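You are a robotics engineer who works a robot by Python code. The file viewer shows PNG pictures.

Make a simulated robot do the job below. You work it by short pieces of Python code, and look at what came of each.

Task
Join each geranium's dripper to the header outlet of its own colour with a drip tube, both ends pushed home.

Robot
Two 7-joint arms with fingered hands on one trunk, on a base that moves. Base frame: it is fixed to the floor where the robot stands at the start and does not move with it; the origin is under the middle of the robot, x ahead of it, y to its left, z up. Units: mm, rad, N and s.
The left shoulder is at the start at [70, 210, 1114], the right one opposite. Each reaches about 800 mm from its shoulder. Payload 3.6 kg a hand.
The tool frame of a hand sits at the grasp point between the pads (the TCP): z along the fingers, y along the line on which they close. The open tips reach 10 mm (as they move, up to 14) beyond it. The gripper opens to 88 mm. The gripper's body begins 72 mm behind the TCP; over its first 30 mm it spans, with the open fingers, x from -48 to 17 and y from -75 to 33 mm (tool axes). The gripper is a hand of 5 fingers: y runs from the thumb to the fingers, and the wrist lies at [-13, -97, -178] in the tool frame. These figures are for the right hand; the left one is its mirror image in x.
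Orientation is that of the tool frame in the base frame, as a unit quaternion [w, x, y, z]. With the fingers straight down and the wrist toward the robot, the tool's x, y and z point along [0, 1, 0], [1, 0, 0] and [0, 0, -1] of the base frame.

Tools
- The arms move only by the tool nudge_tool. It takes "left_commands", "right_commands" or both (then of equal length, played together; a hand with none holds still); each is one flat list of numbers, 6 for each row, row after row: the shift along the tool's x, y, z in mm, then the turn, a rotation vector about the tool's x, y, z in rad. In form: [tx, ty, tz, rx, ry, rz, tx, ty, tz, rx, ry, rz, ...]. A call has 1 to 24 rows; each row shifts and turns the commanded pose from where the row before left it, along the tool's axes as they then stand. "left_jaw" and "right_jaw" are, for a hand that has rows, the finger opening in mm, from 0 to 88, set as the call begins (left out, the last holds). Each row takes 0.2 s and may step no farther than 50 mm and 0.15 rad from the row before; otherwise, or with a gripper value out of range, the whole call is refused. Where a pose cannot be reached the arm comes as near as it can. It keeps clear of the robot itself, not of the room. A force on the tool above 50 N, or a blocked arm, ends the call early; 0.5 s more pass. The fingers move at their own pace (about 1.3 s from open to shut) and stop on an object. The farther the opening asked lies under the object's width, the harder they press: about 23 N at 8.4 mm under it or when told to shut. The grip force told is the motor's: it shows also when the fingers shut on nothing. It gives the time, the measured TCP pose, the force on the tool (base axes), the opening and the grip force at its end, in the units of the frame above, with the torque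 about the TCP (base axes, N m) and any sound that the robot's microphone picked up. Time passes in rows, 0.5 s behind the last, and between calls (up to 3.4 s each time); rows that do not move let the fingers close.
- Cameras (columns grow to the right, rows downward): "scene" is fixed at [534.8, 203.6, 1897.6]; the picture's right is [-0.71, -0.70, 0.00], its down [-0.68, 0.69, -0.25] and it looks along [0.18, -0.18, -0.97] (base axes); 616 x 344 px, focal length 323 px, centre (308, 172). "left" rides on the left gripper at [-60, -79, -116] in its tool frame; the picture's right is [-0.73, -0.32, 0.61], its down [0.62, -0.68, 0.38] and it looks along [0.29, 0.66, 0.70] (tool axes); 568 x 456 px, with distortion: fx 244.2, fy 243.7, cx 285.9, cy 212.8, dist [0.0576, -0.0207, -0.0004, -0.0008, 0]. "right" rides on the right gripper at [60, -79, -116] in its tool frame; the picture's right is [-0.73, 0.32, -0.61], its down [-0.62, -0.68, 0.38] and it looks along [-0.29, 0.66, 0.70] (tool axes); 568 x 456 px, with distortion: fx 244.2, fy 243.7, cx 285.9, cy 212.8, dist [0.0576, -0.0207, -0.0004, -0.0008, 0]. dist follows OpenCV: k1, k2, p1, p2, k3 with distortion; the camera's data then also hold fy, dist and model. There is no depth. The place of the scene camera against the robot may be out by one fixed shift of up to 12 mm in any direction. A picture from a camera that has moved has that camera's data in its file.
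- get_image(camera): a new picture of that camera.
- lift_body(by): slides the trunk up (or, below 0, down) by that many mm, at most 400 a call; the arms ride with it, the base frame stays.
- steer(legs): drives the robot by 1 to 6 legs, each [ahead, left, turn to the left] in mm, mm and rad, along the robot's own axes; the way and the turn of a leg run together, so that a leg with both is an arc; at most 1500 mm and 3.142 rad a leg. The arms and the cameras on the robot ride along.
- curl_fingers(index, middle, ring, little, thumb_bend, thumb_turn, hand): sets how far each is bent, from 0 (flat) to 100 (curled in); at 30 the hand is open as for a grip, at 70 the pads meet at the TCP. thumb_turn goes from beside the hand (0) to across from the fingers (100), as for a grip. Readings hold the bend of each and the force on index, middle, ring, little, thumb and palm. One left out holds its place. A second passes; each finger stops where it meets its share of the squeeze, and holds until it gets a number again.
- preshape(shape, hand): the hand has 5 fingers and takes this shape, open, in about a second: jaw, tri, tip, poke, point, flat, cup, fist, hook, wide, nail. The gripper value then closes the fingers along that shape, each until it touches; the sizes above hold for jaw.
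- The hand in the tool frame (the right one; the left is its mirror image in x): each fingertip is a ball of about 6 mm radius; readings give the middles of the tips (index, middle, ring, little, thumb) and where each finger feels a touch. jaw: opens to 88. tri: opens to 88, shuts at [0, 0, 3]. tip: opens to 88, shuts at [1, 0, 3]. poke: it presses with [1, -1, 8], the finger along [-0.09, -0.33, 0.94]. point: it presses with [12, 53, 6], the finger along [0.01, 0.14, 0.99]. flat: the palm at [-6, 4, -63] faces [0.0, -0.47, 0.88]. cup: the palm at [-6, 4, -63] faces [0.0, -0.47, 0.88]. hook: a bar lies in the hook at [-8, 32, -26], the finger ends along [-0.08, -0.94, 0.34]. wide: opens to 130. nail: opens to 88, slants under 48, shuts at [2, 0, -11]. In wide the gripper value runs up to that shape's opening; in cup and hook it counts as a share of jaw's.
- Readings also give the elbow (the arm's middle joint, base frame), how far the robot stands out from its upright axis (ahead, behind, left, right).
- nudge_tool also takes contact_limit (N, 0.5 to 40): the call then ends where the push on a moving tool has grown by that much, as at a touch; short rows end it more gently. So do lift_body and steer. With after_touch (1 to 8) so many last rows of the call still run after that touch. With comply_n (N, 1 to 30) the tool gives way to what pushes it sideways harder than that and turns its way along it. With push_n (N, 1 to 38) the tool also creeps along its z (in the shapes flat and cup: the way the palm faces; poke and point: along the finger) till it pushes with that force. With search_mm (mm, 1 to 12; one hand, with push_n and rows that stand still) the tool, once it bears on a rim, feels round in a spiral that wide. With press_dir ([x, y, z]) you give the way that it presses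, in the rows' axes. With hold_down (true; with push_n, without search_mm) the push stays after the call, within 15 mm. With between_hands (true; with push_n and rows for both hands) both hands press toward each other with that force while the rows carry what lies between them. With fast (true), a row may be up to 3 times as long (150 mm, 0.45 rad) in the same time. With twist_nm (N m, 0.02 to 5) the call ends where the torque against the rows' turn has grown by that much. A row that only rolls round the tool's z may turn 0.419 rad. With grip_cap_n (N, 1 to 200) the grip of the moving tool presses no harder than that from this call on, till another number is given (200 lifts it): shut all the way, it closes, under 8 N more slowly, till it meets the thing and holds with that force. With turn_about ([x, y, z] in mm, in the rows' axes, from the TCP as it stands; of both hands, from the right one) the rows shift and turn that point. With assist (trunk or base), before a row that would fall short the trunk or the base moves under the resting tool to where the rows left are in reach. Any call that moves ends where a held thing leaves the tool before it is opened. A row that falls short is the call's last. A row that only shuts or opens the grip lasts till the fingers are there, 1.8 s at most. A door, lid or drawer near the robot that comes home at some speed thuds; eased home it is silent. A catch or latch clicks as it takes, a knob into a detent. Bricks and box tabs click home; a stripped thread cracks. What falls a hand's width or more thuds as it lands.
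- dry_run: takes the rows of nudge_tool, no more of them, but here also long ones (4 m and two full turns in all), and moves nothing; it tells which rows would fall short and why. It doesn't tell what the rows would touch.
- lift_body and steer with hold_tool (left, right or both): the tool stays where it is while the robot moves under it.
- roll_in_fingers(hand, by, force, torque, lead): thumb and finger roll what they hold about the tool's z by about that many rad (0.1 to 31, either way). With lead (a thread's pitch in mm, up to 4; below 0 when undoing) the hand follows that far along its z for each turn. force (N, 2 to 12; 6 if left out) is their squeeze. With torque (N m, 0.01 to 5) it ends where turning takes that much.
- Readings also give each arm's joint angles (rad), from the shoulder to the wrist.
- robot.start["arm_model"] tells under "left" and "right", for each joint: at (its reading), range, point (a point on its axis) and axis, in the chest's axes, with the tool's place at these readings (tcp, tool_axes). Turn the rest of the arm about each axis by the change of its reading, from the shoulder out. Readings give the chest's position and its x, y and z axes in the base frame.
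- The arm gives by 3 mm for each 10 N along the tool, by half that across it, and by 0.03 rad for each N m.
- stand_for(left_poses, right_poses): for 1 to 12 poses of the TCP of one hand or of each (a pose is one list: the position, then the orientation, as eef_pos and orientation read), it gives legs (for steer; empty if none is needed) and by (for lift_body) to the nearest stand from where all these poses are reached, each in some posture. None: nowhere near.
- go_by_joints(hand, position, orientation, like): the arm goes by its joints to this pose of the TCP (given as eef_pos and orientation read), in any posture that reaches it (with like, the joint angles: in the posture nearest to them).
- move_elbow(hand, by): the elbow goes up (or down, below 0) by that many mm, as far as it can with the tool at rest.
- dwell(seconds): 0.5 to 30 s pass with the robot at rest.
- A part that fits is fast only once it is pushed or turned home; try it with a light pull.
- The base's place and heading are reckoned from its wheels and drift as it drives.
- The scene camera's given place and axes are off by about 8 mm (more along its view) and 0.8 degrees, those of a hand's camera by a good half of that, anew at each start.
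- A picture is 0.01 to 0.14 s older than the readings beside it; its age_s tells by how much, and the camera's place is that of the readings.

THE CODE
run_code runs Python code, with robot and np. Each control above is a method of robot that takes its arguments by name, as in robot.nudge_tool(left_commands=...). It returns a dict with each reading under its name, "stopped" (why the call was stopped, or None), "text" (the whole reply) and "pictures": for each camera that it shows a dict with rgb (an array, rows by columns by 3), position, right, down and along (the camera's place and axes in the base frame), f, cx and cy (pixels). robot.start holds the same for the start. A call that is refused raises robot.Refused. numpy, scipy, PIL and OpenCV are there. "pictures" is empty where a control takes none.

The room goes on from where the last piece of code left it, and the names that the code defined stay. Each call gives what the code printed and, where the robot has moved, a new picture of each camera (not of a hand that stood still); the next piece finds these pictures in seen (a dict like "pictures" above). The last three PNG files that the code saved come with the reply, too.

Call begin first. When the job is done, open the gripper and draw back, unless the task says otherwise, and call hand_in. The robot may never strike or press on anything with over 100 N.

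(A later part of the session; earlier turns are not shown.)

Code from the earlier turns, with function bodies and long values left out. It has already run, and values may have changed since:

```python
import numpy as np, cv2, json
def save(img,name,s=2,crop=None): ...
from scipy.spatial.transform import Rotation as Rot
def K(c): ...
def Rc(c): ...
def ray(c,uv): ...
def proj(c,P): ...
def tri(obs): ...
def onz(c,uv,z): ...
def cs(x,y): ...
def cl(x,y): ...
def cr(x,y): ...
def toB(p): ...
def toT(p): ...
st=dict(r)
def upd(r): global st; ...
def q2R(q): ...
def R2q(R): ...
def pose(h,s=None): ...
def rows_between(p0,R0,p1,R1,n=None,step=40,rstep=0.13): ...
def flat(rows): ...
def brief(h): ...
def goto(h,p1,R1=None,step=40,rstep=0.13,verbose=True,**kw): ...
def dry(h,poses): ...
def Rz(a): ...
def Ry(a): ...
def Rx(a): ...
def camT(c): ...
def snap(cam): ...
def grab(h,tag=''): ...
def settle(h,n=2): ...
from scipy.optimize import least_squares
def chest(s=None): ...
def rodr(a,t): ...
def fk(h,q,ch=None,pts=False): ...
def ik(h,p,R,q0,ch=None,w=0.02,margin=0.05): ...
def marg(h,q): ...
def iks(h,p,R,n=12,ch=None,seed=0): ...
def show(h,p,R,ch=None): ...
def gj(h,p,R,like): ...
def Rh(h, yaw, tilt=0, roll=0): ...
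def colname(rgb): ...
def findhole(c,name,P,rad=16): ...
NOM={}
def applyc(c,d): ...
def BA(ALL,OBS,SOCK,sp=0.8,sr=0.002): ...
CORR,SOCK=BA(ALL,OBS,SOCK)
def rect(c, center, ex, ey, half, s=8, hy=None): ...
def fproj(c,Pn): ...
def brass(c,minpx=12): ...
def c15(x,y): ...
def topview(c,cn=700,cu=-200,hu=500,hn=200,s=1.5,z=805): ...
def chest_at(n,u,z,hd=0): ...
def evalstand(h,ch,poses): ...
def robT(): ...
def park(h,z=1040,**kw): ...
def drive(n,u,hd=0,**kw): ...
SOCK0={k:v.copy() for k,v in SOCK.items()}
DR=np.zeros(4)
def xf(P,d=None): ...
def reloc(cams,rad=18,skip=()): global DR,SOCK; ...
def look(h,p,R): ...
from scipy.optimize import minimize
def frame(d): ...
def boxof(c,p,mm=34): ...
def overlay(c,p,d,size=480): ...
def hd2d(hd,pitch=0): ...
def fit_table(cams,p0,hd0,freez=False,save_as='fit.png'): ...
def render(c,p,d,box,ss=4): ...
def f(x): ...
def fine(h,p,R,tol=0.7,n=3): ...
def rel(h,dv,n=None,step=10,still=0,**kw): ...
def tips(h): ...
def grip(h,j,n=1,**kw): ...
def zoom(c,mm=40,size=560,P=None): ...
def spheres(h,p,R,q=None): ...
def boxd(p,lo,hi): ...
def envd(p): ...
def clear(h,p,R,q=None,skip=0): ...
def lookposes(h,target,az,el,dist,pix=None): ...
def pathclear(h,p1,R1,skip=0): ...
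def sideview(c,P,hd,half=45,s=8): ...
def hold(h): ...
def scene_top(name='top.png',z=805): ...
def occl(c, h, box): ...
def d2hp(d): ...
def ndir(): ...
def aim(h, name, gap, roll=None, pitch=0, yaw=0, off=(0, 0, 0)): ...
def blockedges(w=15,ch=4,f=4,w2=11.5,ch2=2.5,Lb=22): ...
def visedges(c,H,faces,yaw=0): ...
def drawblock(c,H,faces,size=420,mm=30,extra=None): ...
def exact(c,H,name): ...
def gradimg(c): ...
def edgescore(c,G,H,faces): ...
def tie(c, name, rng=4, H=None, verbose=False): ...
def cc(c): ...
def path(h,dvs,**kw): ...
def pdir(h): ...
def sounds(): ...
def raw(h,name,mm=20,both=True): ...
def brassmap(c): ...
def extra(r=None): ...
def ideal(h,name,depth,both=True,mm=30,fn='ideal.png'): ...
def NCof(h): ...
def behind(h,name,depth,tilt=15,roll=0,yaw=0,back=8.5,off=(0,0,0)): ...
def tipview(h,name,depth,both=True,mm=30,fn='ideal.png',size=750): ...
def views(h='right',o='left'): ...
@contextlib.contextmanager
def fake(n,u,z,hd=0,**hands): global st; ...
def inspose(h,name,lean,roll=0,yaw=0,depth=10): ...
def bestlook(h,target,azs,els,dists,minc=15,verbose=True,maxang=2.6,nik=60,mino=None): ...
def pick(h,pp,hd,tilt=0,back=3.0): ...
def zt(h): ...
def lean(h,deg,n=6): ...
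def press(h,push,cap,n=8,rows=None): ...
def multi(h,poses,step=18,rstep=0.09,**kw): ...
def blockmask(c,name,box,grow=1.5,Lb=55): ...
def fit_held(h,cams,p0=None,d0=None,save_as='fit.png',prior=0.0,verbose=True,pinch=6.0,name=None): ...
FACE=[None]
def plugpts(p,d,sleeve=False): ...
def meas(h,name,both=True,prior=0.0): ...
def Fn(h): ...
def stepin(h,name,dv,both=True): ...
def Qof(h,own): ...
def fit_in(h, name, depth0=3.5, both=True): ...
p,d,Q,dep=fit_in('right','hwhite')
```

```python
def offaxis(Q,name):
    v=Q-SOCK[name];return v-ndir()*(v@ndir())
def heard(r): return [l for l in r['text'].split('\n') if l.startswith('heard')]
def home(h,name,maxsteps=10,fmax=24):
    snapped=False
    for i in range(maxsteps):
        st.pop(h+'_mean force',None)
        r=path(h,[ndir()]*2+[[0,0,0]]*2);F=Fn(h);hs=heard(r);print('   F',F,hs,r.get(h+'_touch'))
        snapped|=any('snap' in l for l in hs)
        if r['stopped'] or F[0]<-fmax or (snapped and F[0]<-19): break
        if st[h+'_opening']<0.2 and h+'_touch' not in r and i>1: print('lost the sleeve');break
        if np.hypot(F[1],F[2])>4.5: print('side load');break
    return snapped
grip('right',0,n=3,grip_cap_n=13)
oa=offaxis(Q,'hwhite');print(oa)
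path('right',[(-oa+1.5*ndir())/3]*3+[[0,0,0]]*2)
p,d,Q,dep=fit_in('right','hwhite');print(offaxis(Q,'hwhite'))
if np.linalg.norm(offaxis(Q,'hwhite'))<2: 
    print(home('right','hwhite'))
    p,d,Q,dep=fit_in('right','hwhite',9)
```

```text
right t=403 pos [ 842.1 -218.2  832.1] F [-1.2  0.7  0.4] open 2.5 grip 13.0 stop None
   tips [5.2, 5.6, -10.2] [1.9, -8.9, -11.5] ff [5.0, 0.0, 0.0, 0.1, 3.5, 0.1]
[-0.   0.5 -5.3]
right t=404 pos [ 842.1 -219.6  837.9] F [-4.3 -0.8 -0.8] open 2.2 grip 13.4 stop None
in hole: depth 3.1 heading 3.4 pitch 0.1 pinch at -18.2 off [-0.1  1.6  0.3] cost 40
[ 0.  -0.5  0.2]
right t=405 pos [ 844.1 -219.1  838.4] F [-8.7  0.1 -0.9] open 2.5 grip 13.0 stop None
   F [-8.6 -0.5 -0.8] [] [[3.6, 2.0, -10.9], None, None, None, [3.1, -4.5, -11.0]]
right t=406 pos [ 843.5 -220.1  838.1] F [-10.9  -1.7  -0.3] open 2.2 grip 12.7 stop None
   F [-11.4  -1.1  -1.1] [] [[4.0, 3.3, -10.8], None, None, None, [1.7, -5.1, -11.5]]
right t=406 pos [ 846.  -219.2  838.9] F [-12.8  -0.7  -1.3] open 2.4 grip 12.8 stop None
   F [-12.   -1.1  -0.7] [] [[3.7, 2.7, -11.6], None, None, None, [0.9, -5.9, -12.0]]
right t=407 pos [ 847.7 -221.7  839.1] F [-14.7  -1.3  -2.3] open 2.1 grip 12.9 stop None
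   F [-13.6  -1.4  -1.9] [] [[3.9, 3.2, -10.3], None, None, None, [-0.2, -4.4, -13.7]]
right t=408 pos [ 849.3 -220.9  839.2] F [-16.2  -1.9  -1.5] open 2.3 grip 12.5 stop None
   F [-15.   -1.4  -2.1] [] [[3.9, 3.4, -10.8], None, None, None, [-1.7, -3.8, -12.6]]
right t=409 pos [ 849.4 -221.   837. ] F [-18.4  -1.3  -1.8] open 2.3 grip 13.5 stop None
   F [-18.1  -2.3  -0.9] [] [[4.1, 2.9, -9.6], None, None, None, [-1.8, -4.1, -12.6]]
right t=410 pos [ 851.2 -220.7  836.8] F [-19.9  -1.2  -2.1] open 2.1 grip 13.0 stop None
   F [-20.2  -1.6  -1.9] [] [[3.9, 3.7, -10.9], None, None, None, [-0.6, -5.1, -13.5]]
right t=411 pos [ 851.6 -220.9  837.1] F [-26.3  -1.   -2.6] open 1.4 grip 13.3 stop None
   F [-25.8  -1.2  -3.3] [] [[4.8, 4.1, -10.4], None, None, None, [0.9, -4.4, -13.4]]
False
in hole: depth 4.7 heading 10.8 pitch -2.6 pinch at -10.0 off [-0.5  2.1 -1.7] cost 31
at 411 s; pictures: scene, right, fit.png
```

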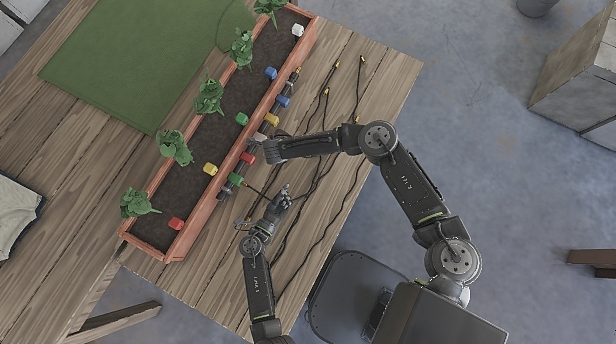

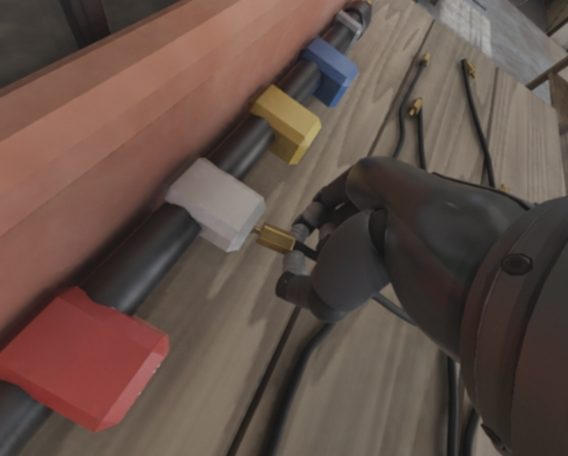

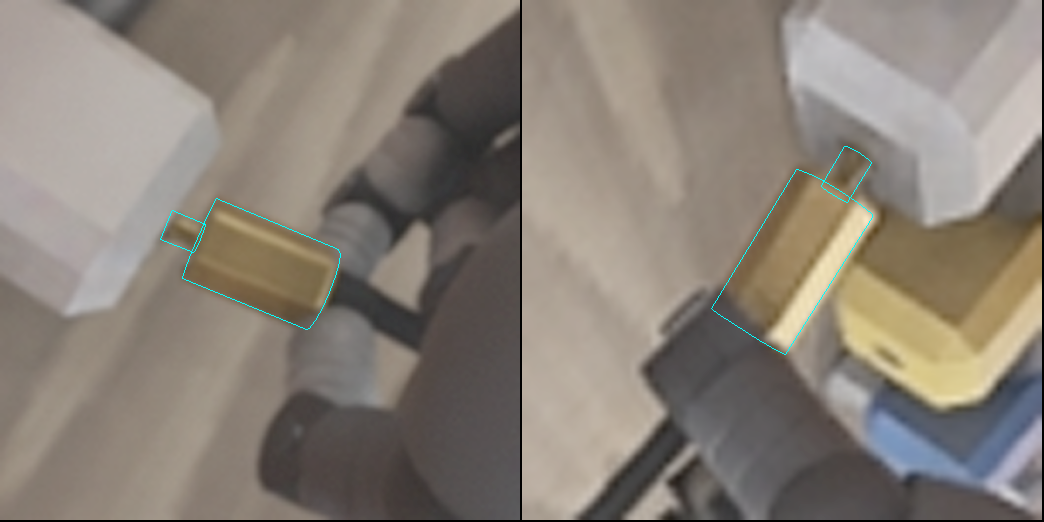

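```python
def straighten(h,name,dep,dn=0,gain=0.8,both=True):
    p,d,Q,dep=fit_in(h,name,dep,both)
    oa=offaxis(p-12*d,name);mv=-np.clip(oa*gain,-3,3)+dn*ndir()
    st.pop(h+'_mean force',None)
    r=path(h,[mv/3]*3+[[0,0,0]]*2);print('   moved',mv,'F',Fn(h),heard(r))
    return r,dep,np.linalg.norm(oa)
path('right',[[-2,0,0]]*3+[[0,0,0]]*2);print(Fn('right'))
for i in range(3):
    r,dep,o_=straighten('right','hwhite',dep)
    if o_<1.2: break
p,d,Q,dep=fit_in('right','hwhite',dep)
```

```text
right t=412 pos [ 850.1 -220.4  837.4] F [-12.3  -1.   -2. ] open 1.4 grip 13.1 stop None
[-14.2  -1.1  -2.2]
in hole: depth 4.9 heading 9.6 pitch -1.8 pinch at -10.9 off [-0.5  2.6 -2.1] cost 30
right t=413 pos [ 850.5 -218.8  836.2] F [-12.   -2.5  -2.4] open 1.3 grip 12.7 stop None
   moved [-0.   3.  -0.7] F [-12.4  -2.5  -2.7] []
in hole: depth 4.9 heading 7.8 pitch -1.2 pinch at -11.2 off [-0.5  3.4 -1.7] cost 30
right t=414 pos [ 851.  -215.   836.5] F [-13.   -1.7  -1.9] open 1.3 grip 13.1 stop None
   moved [-0.   3.  -0.5] F [-13.4  -3.   -1.9] []
in hole: depth 5.2 heading 2.9 pitch -0.5 pinch at -11.5 off [-0.2  4.5 -1. ] cost 31
right t=415 pos [ 851.  -214.5  835.7] F [-13.1  -3.2  -1.9] open 1.3 grip 13.5 stop None
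   moved [-0.   1.1 -0.2] F [-12.5  -2.9  -2.2] []
in hole: depth 5.6 heading 0.5 pitch -0.6 pinch at -11.9 off [-0.1  4.5 -2.3] cost 35
at 415 s; pictures: scene, right, fit.png
```

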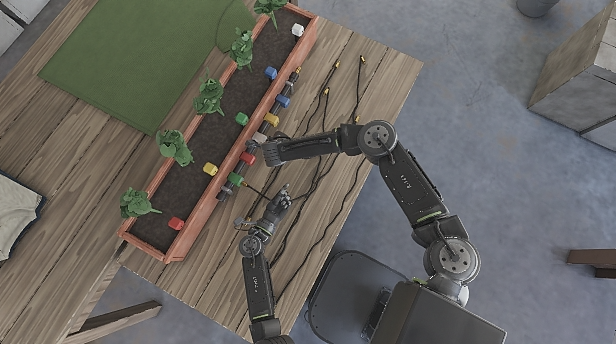

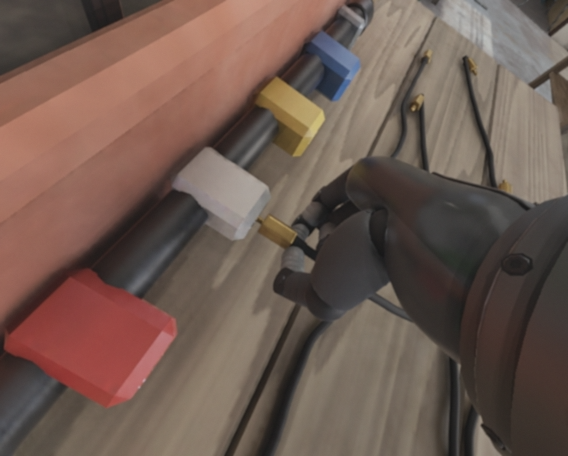

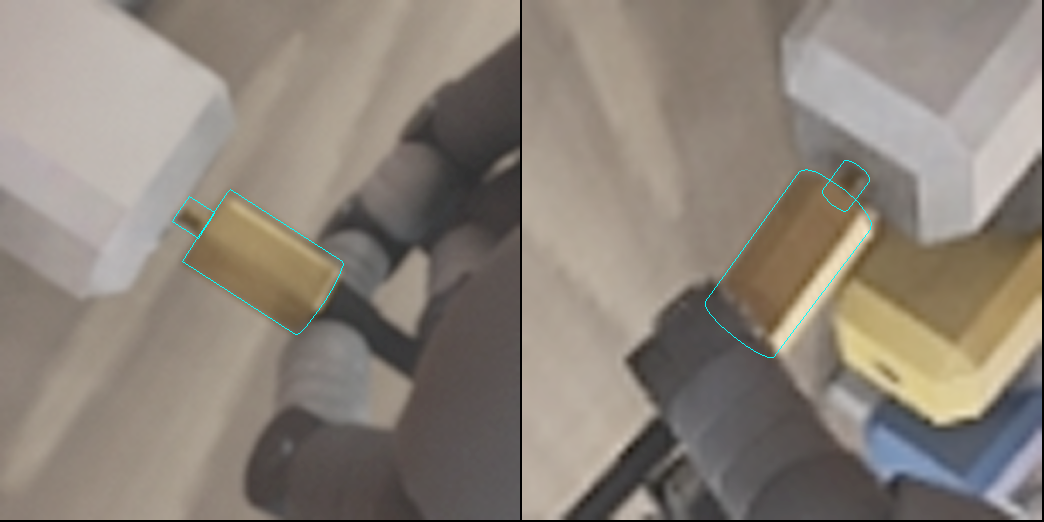

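```python
def home(h,name,dep,maxsteps=10,fmax=24,both=True):
    snapped=False
    for i in range(maxsteps):
        p,d,Q,dep=fit_in(h,name,dep,both)
        oa=offaxis(p-12*d,name);o_=np.linalg.norm(oa);F=Fn(h)
        dn=2.0 if o_<1.5 else (0.7 if F[0]>-12 else (0 if F[0]>-17 else -1.5))
        mv=-np.clip(oa*(0.9 if dep<8 else 0),-3,3)+dn*ndir()
        st.pop(h+'_mean force',None)
        r=path(h,[mv/2]*2+[[0,0,0]]*2);F=Fn(h);hs=heard(r);print('   moved',mv,'F',F,hs)
        snapped|=any('snap' in l for l in hs)
        if r['stopped'] or F[0]<-fmax or (snapped and F[0]<-18): break
        if np.hypot(F[1],F[2])>7: print('side load');break
    p,d,Q,dep=fit_in(h,name,dep,both)
    return snapped,dep
print(home('right','hwhite',dep))
```

```text
in hole: depth 5.6 heading 0.7 pitch -0.3 pinch at -11.9 off [-0.1  4.5 -2.1] cost 33
right t=417 pos [ 853.4 -212.9  835.9] F [-13.1  -0.7  -3.4] open 0.9 grip 13.3 stop None
   moved [ 2.   0.3 -0.1] F [-15.1  -1.5  -3.4] []
in hole: depth 7.7 heading 3.0 pitch -1.1 pinch at -11.8 off [-0.4  6.7 -2.3] cost 25
right t=418 pos [ 854.  -212.   834.6] F [-13.3  -1.4  -3.3] open 0.1 grip 13.2 stop None
   moved [ 2.   1.2 -0.5] F [-13.7  -1.   -3.2] ['heard: snap']
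in hole: depth 9.3 heading 2.4 pitch -3.4 pinch at -11.4 off [-0.6  7.8 -4.7] cost 26
right t=418 pos [ 854.  -211.9  834.5] F [-13.1  -1.1  -3.3] open 0.1 grip 13.2 stop None
   moved [0. 0. 0.] F [-13.1  -0.8  -3.3] []
in hole: depth 9.5 heading 2.7 pitch -1.7 pinch at -11.6 off [-0.5  8.  -4. ] cost 26
right t=419 pos [ 854.3 -212.2  834.4] F [-18.9   0.8  -4.3] open 0.1 grip 12.7 stop None
   moved [2. 0. 0.] F [-18.   -0.4  -3.9] []
in hole: depth 9.4 heading 3.0 pitch -2.2 pinch at -11.2 off [-0.6  7.9 -4.3] cost 27
right t=420 pos [ 854.3 -211.8  834.2] F [-17.   -1.3  -4.3] open 0.1 grip 13.2 stop None
   moved [-1.5 -0.  -0. ] F [-15.7  -1.3  -4.8] []
in hole: depth 9.3 heading 2.2 pitch -1.5 pinch at -11.2 off [-0.4  8.  -4.2] cost 24
right t=421 pos [ 856.3 -211.   835.7] F [-21.2  -1.4  -4.9] open 0.1 grip 13.3 stop None
   moved [2. 0. 0.] F [-19.5  -1.4  -5. ] []
in hole: depth 9.4 heading 2.1 pitch -1.1 pinch at -11.2 off [-0.4  8.1 -4. ] cost 24
(True, np.float64(9.440751305745172))
at 421 s; pictures: scene, right, fit.png
```

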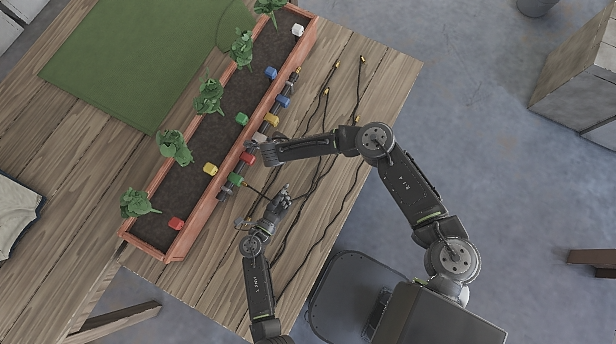

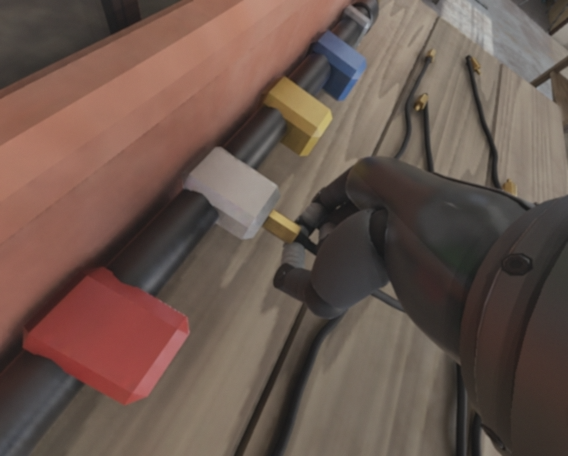

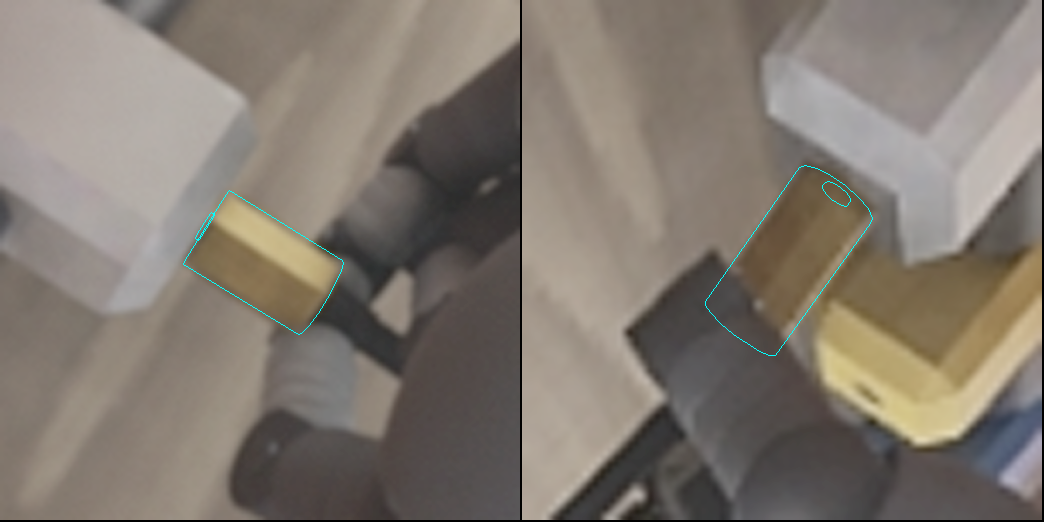

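```python
path('right',[[-2.5,-0.5,0.6]]*4+[[0,0,0]]*1)
grip('right',28,n=2,grip_cap_n=200)
p,d,Q,dep=fit_in('right','hwhite',9.4)
rel('right',[-10,-5,38],step=10)
goto('left',[720,230,960],step=45)
rel('right',[-50,0,50],step=25)
park('left');goto('right',[640,-260,1060],Rh('right',70,25,0))
scene_top()
```

```text
right t=423 pos [ 851.9 -212.5  837.2] F [ 2.9  1.  -6.2] open 0.1 grip 12.8 stop None
right t=424 pos [ 851.8 -212.2  838.3] F [-0.   0.5 -1. ] open 28.0 grip 0.0 stop None
   tips [0.7, 21.1, -9.5] [1.2, -20.8, -12.4] ff [0.0, 0.0, 0.0, 0.0, 0.1, 0.1]
in hole: depth 9.2 heading 3.3 pitch -0.2 pinch at -14.2 off [-0.5  7.9 -0.6] cost 26
right t=426 pos [ 840.5 -217.7  877.9] F [-0.5  0.3 -0.2] open 28.0 grip 0.1 stop None
left t=428 pos [720.6 229.9 961.9] F [-0.7  0.5 -0.4] open 28.4 grip 0.2 stop None
   err [ 0.6 -0.1  1.9] rot 0.003
right t=429 pos [ 793.3 -217.9  928.8] F [0.7 0.1 0.9] open 28.0 grip 0.1 stop None
left t=433 pos [ 731.4  360.4 1039.6] F [1.7 0.7 0.3] open 28.4 grip 0.1 stop None
   err [-1.4  0.4 -0.4] rot 0.002
right t=436 pos [ 639.2 -260.  1059.8] F [ 0.1  0.3 -0.2] open 28.0 grip 0.1 stop None
   err [-0.8  0.  -0.2] rot 0.004
at 436 s; pictures: scene, right, left, fit.png, top.png
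```

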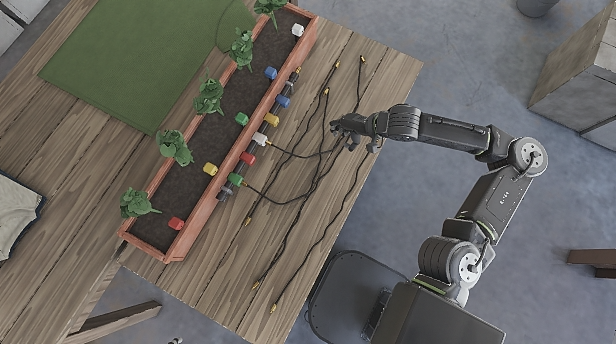

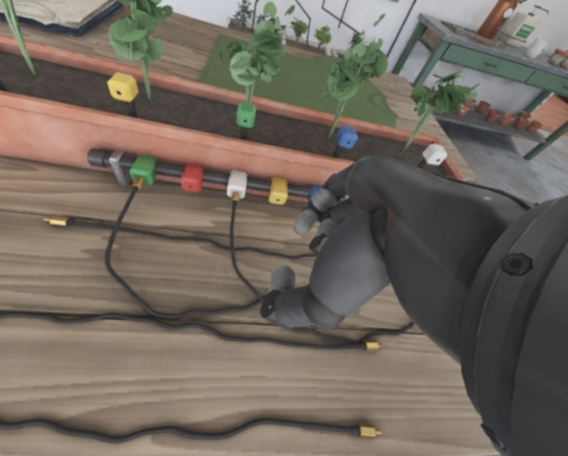

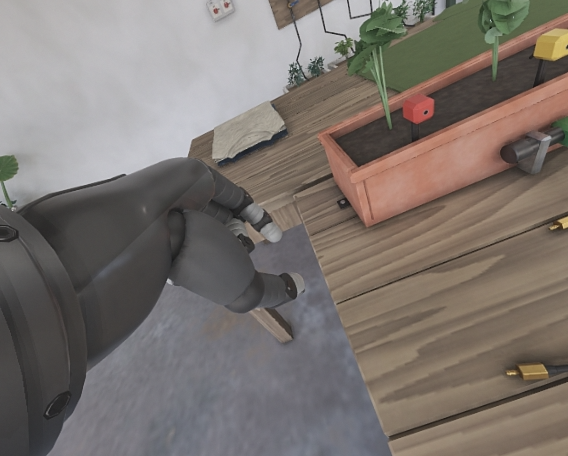

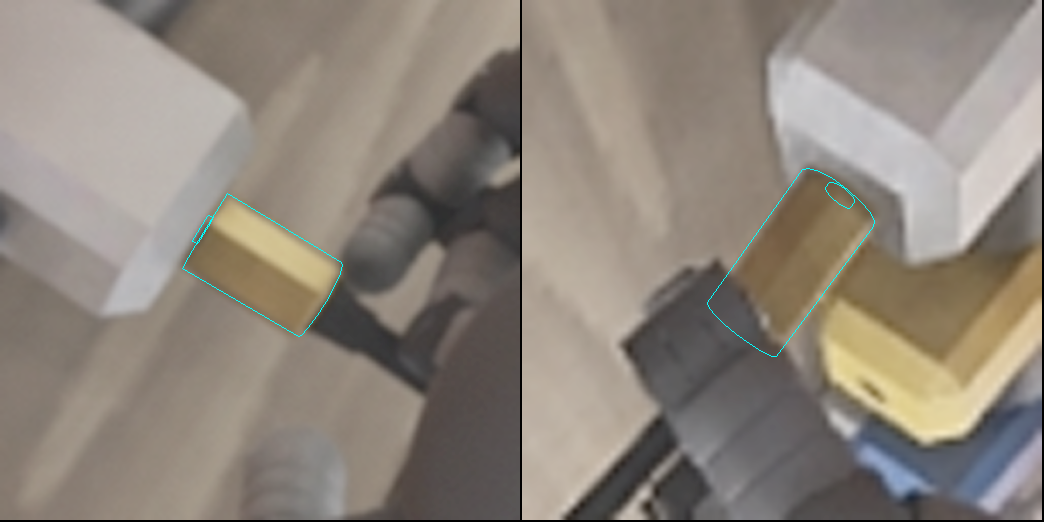

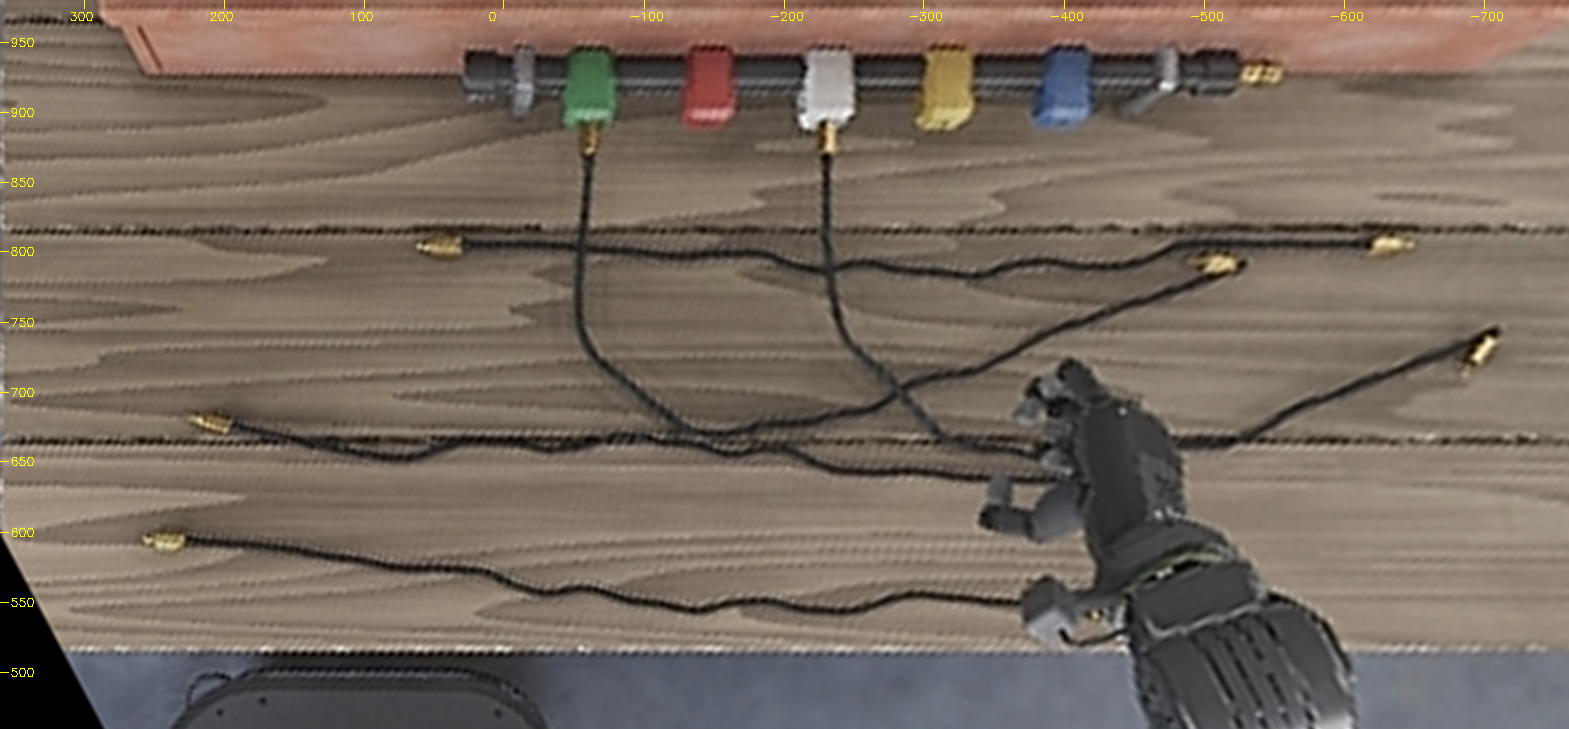

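```python
print(robT(),chest()[0])
for z in [1190,1270]:
  for (n,u,hd_) in [(245,300,0),(245,380,0),(235,330,10),(235,260,15),(225,250,25)]:
    ch=chest_at(n,u,z,hd_)
    print(z,n,u,hd_,evalstand('right',ch,[([680,205,796],Rh('right',75,0)),([680,205,800],Rh('right',75,30)),inspose('right','dred',5,10,3),inspose('right','dred',15,10,3),inspose('right','dred',5,30,3),inspose('right','dred',25,10,3)]),'|',
      evalstand('right',ch,[([803,40,796],Rh('right',90,0)),inspose('right','dyellow',5,10,3),inspose('right','dyellow',15,10,3)]))
```

```text
(np.float64(241.83707953072684), np.float64(131.94402966428189), -0.0040000000000000036) [ 240.6  128.1 1193.7]
1190 245 300 0  0.09  0.41  0.05  0.12  0.11  0.17 |  0.56  0.09  0.18
1190 245 380 0  0.08  0.41  0.06  0.15  0.12  0.18 |  0.68  0.11  0.21
1190 235 330 10  0.05  0.33  0.07  0.13  0.15  0.15 |  0.65  0.10  0.15
1190 235 260 15  0.05  0.31  0.05  0.12  0.16  0.12 |  0.53  0.07  0.11
1190 225 250 25   --   0.25  0.05  0.09  0.14  0.07 |  0.59  0.05  0.05
1270 245 300 0  0.05  0.63  0.05  0.15  0.17  0.17 |  0.67  0.15  0.23
1270 245 380 0  0.15  0.66  0.11  0.19  0.19  0.20 |  0.80  0.18  0.28
1270 235 330 10  0.05  0.59  0.12  0.17  0.22  0.16 |  0.77  0.17  0.23
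1270 235 260 15  0.05  0.52  0.10  0.15  0.22  0.08 |  0.64  0.14  0.18
1270 225 250 25  0.05  0.49  0.10  0.13  0.22  0.05 |  0.69  0.11  0.13
at 436 s; pictures: none, as the robot has not moved
```

```python
park('right');upd(robot.lift_body(by=75));drive(243,385)
cams=[look('right',[790,120,960],Rh('right',70,35,-5)),look('right',[780,30,940],Rh('right',40,40,0))]
SK=['hgreen','hwhite'];reloc(cams,skip=SK)
c1=look('right',[675,178,850],Rh('right',78,20))
pp,hd=fit_table([c1],[679,203,806.3],78)
with fake(*robT()[:2],chest()[0][2],right=inspose('right','dred',12,10,3)):
    print(st['right_ok'])
    BLK=bestlook('left',SOCK['dred']-[12,0,0],[95,103,110],[-5,3,10],[200,240,280],minc=22,mino=30)
```

```text
right t=438 pos [ 731.8  -98.6 1038.2] F [-0.3  0.5  0.9] open 28.0 grip 0.1 stop None
   err [ 0.9  1.4 -1.8] rot 0.005
robot [242.889, 379.126, 0.004] None
reloc [  7.5 -11.6   1.4] yaw deg 1.52 [(0, 'dred'), (0, 'dyellow'), (1, 'dred'), (1, 'dyellow'), (1, 'dgreen'), (1, 'dblue'), (1, 'dwhite')] max px 4.66
plug [679.7 194.5 806.3] heading 76.5 cost 6.8
0.17
   cands 255 60
   0.32 [842.2 242.4 913.4] [0.77, -0.03, -0.87, 0.67, 1.82, -0.6, 0.65] [49. 84.] (110, 10, 240, (430, 190))
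   0.32 [868.9 294.9 915.8] [1.11, 0.12, -1.89, 0.67, 0.43, 0.44, 2.48] [ 53. 113.] (110, 10, 280, (430, 190))
at 449 s; pictures: scene, right, left, fit.png
```

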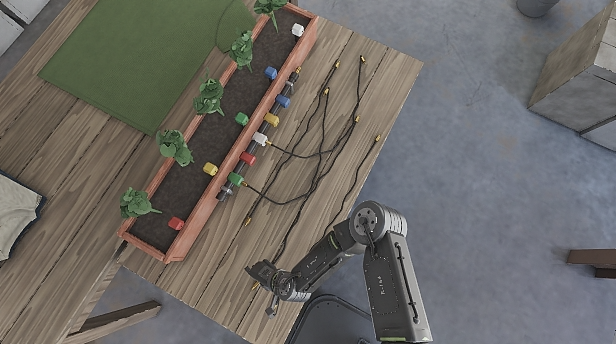

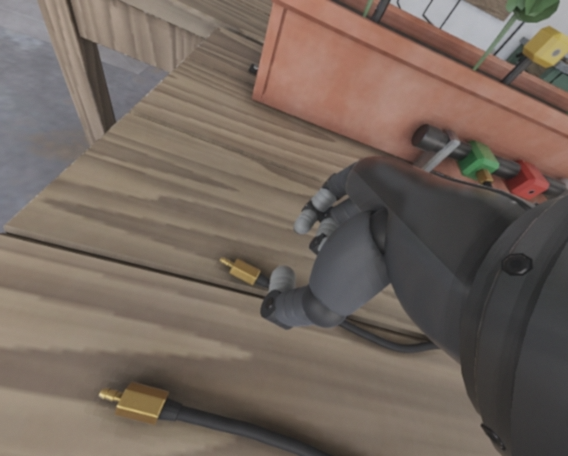

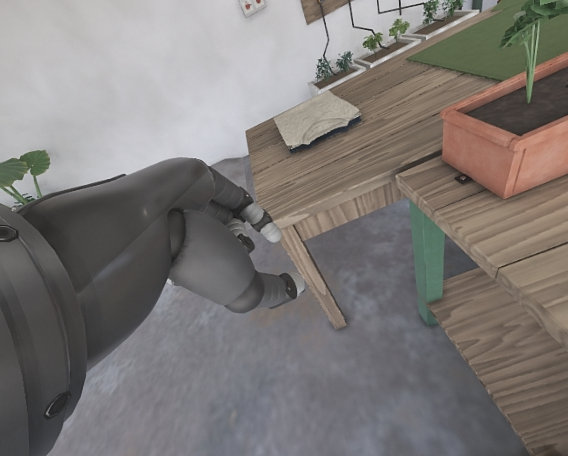

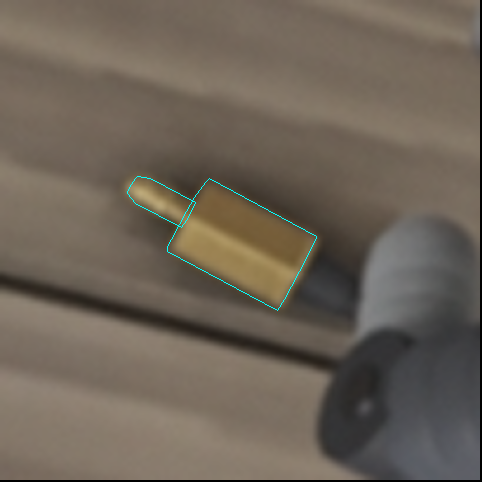

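```python
def reloc(cams,rad=18,skip=(),far=480):
    global DR,SOCK
    for rd in [rad,6]:
        ob=[]
        for i,c in enumerate(cams):
            for k in SOCK0:
                if k in skip or np.linalg.norm(xf(SOCK0[k])-c['position'])>far: continue
                uv=findhole(cc(c),k,xf(SOCK0[k]),rad=rd)
                if uv is not None: ob.append((i,k,uv))
        def f(x):
            d=x[4:].reshape(-1,6);cs_=[applyc(cc(c),d[i]) for i,c in enumerate(cams)]
            return np.concatenate([(fproj(cs_[i],xf(SOCK0[k],x[:4]))[0]-uv)/0.2 for i,k,uv in ob]+[(d/np.r_[[0.6]*3,[0.0015]*3]).ravel(),(x[:4]-np.r_[DR[:2],0,DR[3]])/[30,30,2,0.03]])
        s=least_squares(f,np.r_[DR,np.zeros(6*len(cams))],loss='soft_l1',x_scale='jac');DR=s.x[:4]
    SOCK={k:xf(v) for k,v in SOCK0.items()}
    print('reloc',DR[:3],'yaw deg %.2f'%np.degrees(DR[3]),[(i,k) for i,k,_ in ob],'px',(np.abs(s.fun[:2*len(ob)]).reshape(-1,2).max(1)*.2).round(2).tolist())
DR=np.array([1,-10,0,0.]);reloc(cams,skip=SK)
save(np.hstack([c['rgb'] for c in cams]),'a.png',1.4)
```

```text
reloc [  1.5 -10.1   0.2] yaw deg -0.02 [(0, 'dred'), (0, 'dyellow'), (1, 'dred'), (1, 'dyellow'), (1, 'dgreen')] px [0.05, 0.05, 0.04, 0.12, 0.05]
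at 449 s; pictures: a.png
```

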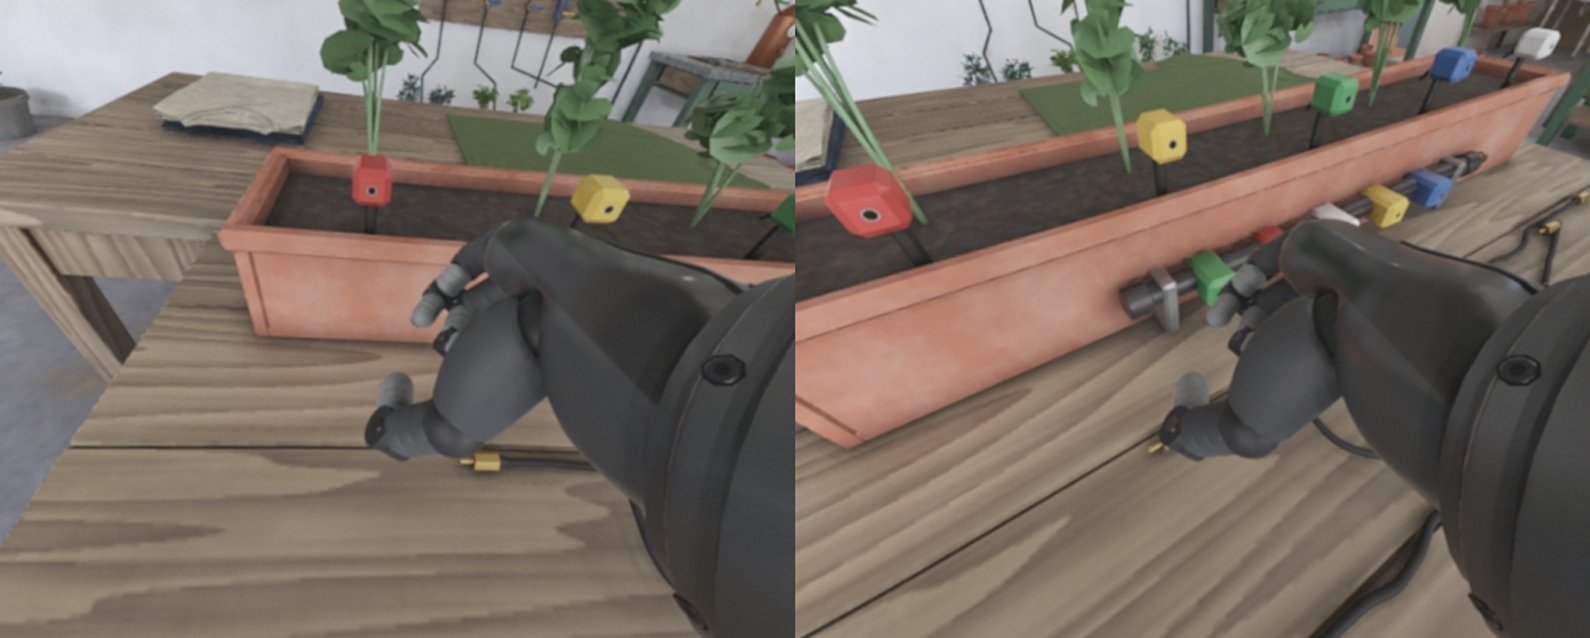

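```python
c1=look('right',[803,8,860],Rh('right',90,20))
pp,hd=fit_table([c1],[804,34,806.5],90)
with fake(*robT()[:2],chest()[0][2],right=inspose('right','dyellow',12,10,3)):
    print(st['right_ok'])
    BLK=bestlook('left',SOCK['dyellow']-[12,0,0],[100,105,110],[-5,3,10],[240,280,320],minc=22,mino=30)
```

```text
plug [805.2  33.8 806.5] heading 89.8 cost 9.9
0.26
   cands 64 59
   0.14 [778.1 113.  969.4] [0.84, -0.14, -1.21, 0.86, 1.8, -0.46, 1.76] [ 97. 125.] (110, 10, 320, (430, 190))
   0.14 [ 894.7  158.9 1065.6] [1.12, -0.12, -1.62, 0.82, -1.8, -0.45, 1.58] [58. 61.] (110, 3, 320, (370, 90))
at 452 s; pictures: scene, right, fit.png
```

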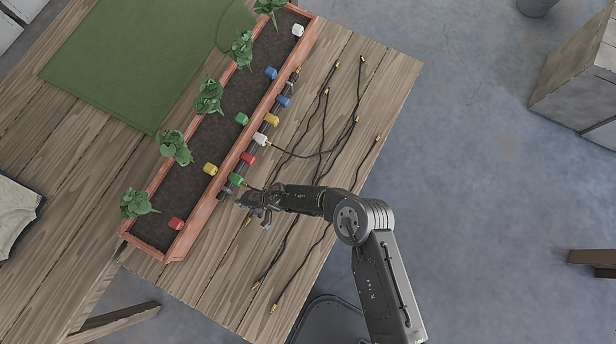

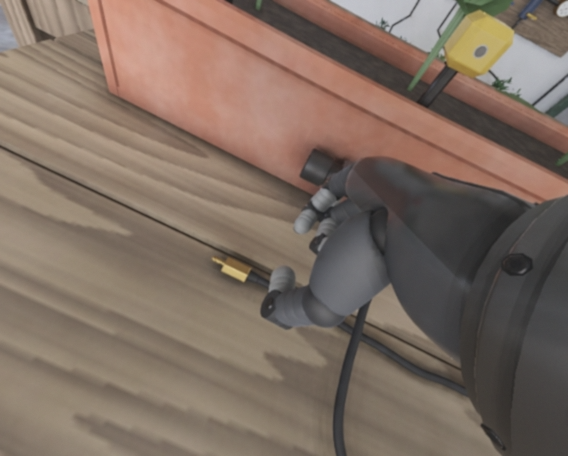

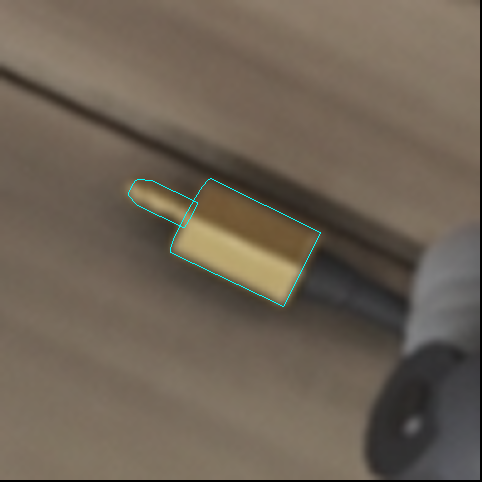

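```python
goto('right',[770,40,940],Rh('right',70,30));drive(245,285)
cams=[grab('right'),look('right',[780,0,950],Rh('right',45,40,0))];reloc(cams,skip=SK)
c1=look('right',[803,8,860],Rh('right',90,20))
pp,hd=fit_table([c1],[804,34,806.5],90)
with fake(*robT()[:2],chest()[0][2],right=inspose('right','dyellow',12,10,3)):
    print(st['right_ok'])
    BLK=bestlook('left',SOCK['dyellow']-[12,0,0],[98,104],[-5,3,10],[200,240,270],minc=22,mino=30)
```

```text
right t=453 pos [768.9  38.6 939.2] F [-0.4  0.7 -0.5] open 28.0 grip 0.0 stop None
   err [-1.1 -1.4 -0.8] rot 0.008
robot [239.751, 283.686, -0.006] None
reloc [ 2.3 -7.3 -0. ] yaw deg 0.10 [(0, 'dyellow'), (0, 'dgreen'), (1, 'dred'), (1, 'dyellow'), (1, 'dgreen')] px [0.11, 0.08, 0.05, 0.16, 0.1]
plug [804.8  34.  806.5] heading 89.7 cost 10.8
0.21
   cands 14 14
   0.22 [805.8  80.4 965.4] [0.86, -0.1, -1.01, 0.68, 1.94, -0.78, 1.5] [57. 88.] (104, 10, 270, (430, 190))
   0.21 [847.2  84.3 940. ] [0.9, -0.09, -1.17, 0.81, 1.31, -0.54, 2.48] [42. 83.] (104, 10, 270, (400, 310))
at 460 s; pictures: scene, left, fit.png
```

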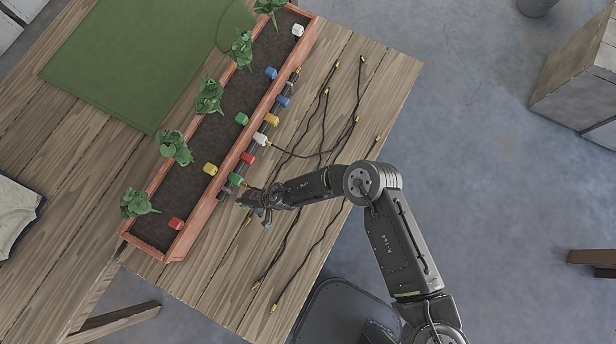

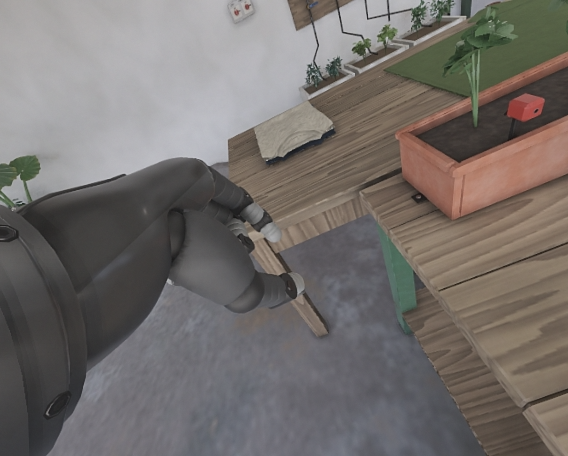

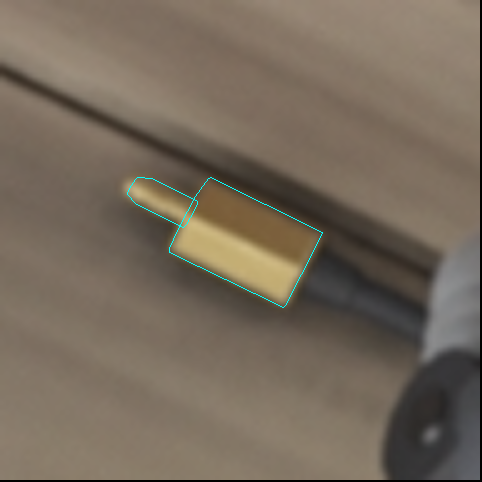

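```python
def fullpick(h,pp,hd,leandeg=32,back=3.0,tilt=0):
    grip(h,24,grip_cap_n=200)
    ims=pick(h,pp,hd,tilt,back)
    if not 5<st[h+'_opening']<12.5: save(np.hstack(ims),'a.png',1);print('no plug');return False
    press(h,6,5,6);press(h,5,12,5);press(h,2,5,4)
    rel(h,[0,0,5],n=2,still=1);hold(h);ims.append(zt(h))
    ok=5<st[h+'_opening']<8.6
    if ok:
        if leandeg:
            grip(h,0,n=2,grip_cap_n=4);lean(h,leandeg,8);settle(h,3)
        grip(h,0,n=3,grip_cap_n=10);grip(h,0,n=4,grip_cap_n=200);hold(h);ims.append(zt(h))
    save(np.hstack(ims),'a.png',1)
    return ok and st[h+'_finger_force']>18 and st[h+'_opening']>3
print(fullpick('right',pp,hd))
```

```text
right t=460 pos [803.8   7.7 859.7] F [ 1.   1.  -0.1] open 23.9 grip 0.0 stop None
   tips [2.0, 17.2, -11.4] [1.0, -17.8, -12.5] ff [0.0, 0.0, 0.1, 0.1, 0.0, 0.0]
right t=466 pos [806.8  29.7 795.8] F [0.4 0.5 2.6] open 24.3 grip 0.0 stop None
[[824.5  30.7 806.9]
 [787.7  31.7 807.2]] [804.8  34.  806.5]
   tips [1.2, 17.7, -11.2] [2.0, -19.1, -11.3] ff [1.8, 0.1, 0.0, 0.0, 0.3, 0.0] ['right_touch: [[5.9, 14.9, -4.9], -, -, -, -]']
right t=469 pos [806.5  29.3 793.2] F [0.6 0.4 4.2] open 9.1 grip 4.9 stop None
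   tips [2.6, 9.4, -10.7] [1.6, -12.2, -12.1] ff [6.9, 0.1, 0.0, 0.0, 3.9, 0.1] ['right_touch: [[4.1, 7.9, -8.8], -, -, -, [0.4, -7.4, -10.4]]']
right t=470 pos [806.8  29.4 793. ] F [ 0.1 -1.4  5.9] open 9.7 grip 4.8 stop None
   tips [2.9, 8.7, -11.0] [1.6, -12.2, -12.1] ff [7.9, 0.0, 0.0, 0.0, 5.7, 0.1] ['right_touch: [[4.3, 8.1, -8.7], -, -, -, [1.0, -7.5, -8.5]]']
right t=471 pos [806.6  29.7 793. ] F [-0.7  0.   5.8] open 8.0 grip 12.0 stop None
   tips [2.9, 8.7, -11.0] [1.9, -10.8, -12.4] ff [14.9, 0.0, 0.0, 0.1, 11.7, 0.1] ['right_touch: [[4.4, 6.9, -10.3], -, -, -, [1.9, -6.5, -11.2]]']
right t=472 pos [806.3  29.9 793.3] F [-0.   0.2  2.2] open 8.1 grip 5.6 stop None
   tips [2.9, 8.7, -11.0] [3.8, -12.0, -11.8] ff [7.5, 0.0, 0.0, 0.0, 6.0, 0.0] ['right_touch: [[2.1, 6.3, -10.2], -, -, -, [1.7, -8.2, -10.6]]']
right t=473 pos [806.   29.5 797.5] F [ 1.   0.2 -1.1] open 8.1 grip 4.5 stop None
   tips [2.9, 8.7, -11.0] [3.8, -12.0, -11.8] ff [4.1, 0.0, 0.0, 0.1, 4.1, 0.1] ['right_touch: [[3.3, 4.0, -12.6], -, -, -, [2.8, -8.6, -11.3]]']
right t=474 pos [805.7  29.3 797.6] F [-0.4 -0.7  0.4] open 7.4 grip 3.9 stop None
   tips [2.7, 9.5, -10.0] [1.7, -11.8, -11.9] ff [3.6, 0.0, 0.1, 0.0, 3.7, 0.0]
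right t=476 pos [806.5  35.5 798.6] F [ 0.1  0.4 -0.4] open 4.9 grip 4.4 stop None
right t=478 pos [806.   34.7 799. ] F [-0.2 -0.3 -0.1] open 3.0 grip 10.0 stop None
   tips [5.7, 5.1, -11.2] [1.8, -8.1, -11.5] ff [7.6, 0.0, 0.0, 0.1, 7.8, 0.0]
right t=479 pos [805.9  35.  799. ] F [0.2 1.4 0. ] open 1.3 grip 23.3 stop None
   tips [2.9, 4.2, -11.1] [-0.7, -8.7, -12.1] ff [20.6, 0.1, 0.1, 0.0, 20.8, 0.0]
   tips [2.9, 4.2, -11.1] [-0.7, -8.7, -12.1] ff [20.6, 0.1, 0.1, 0.0, 20.8, 0.0] ['right_touch: [[3.8, 4.0, -10.9], -, -, -, [1.6, -6.9, -11.9]]']
False
at 479 s; pictures: scene, right, a.png
```

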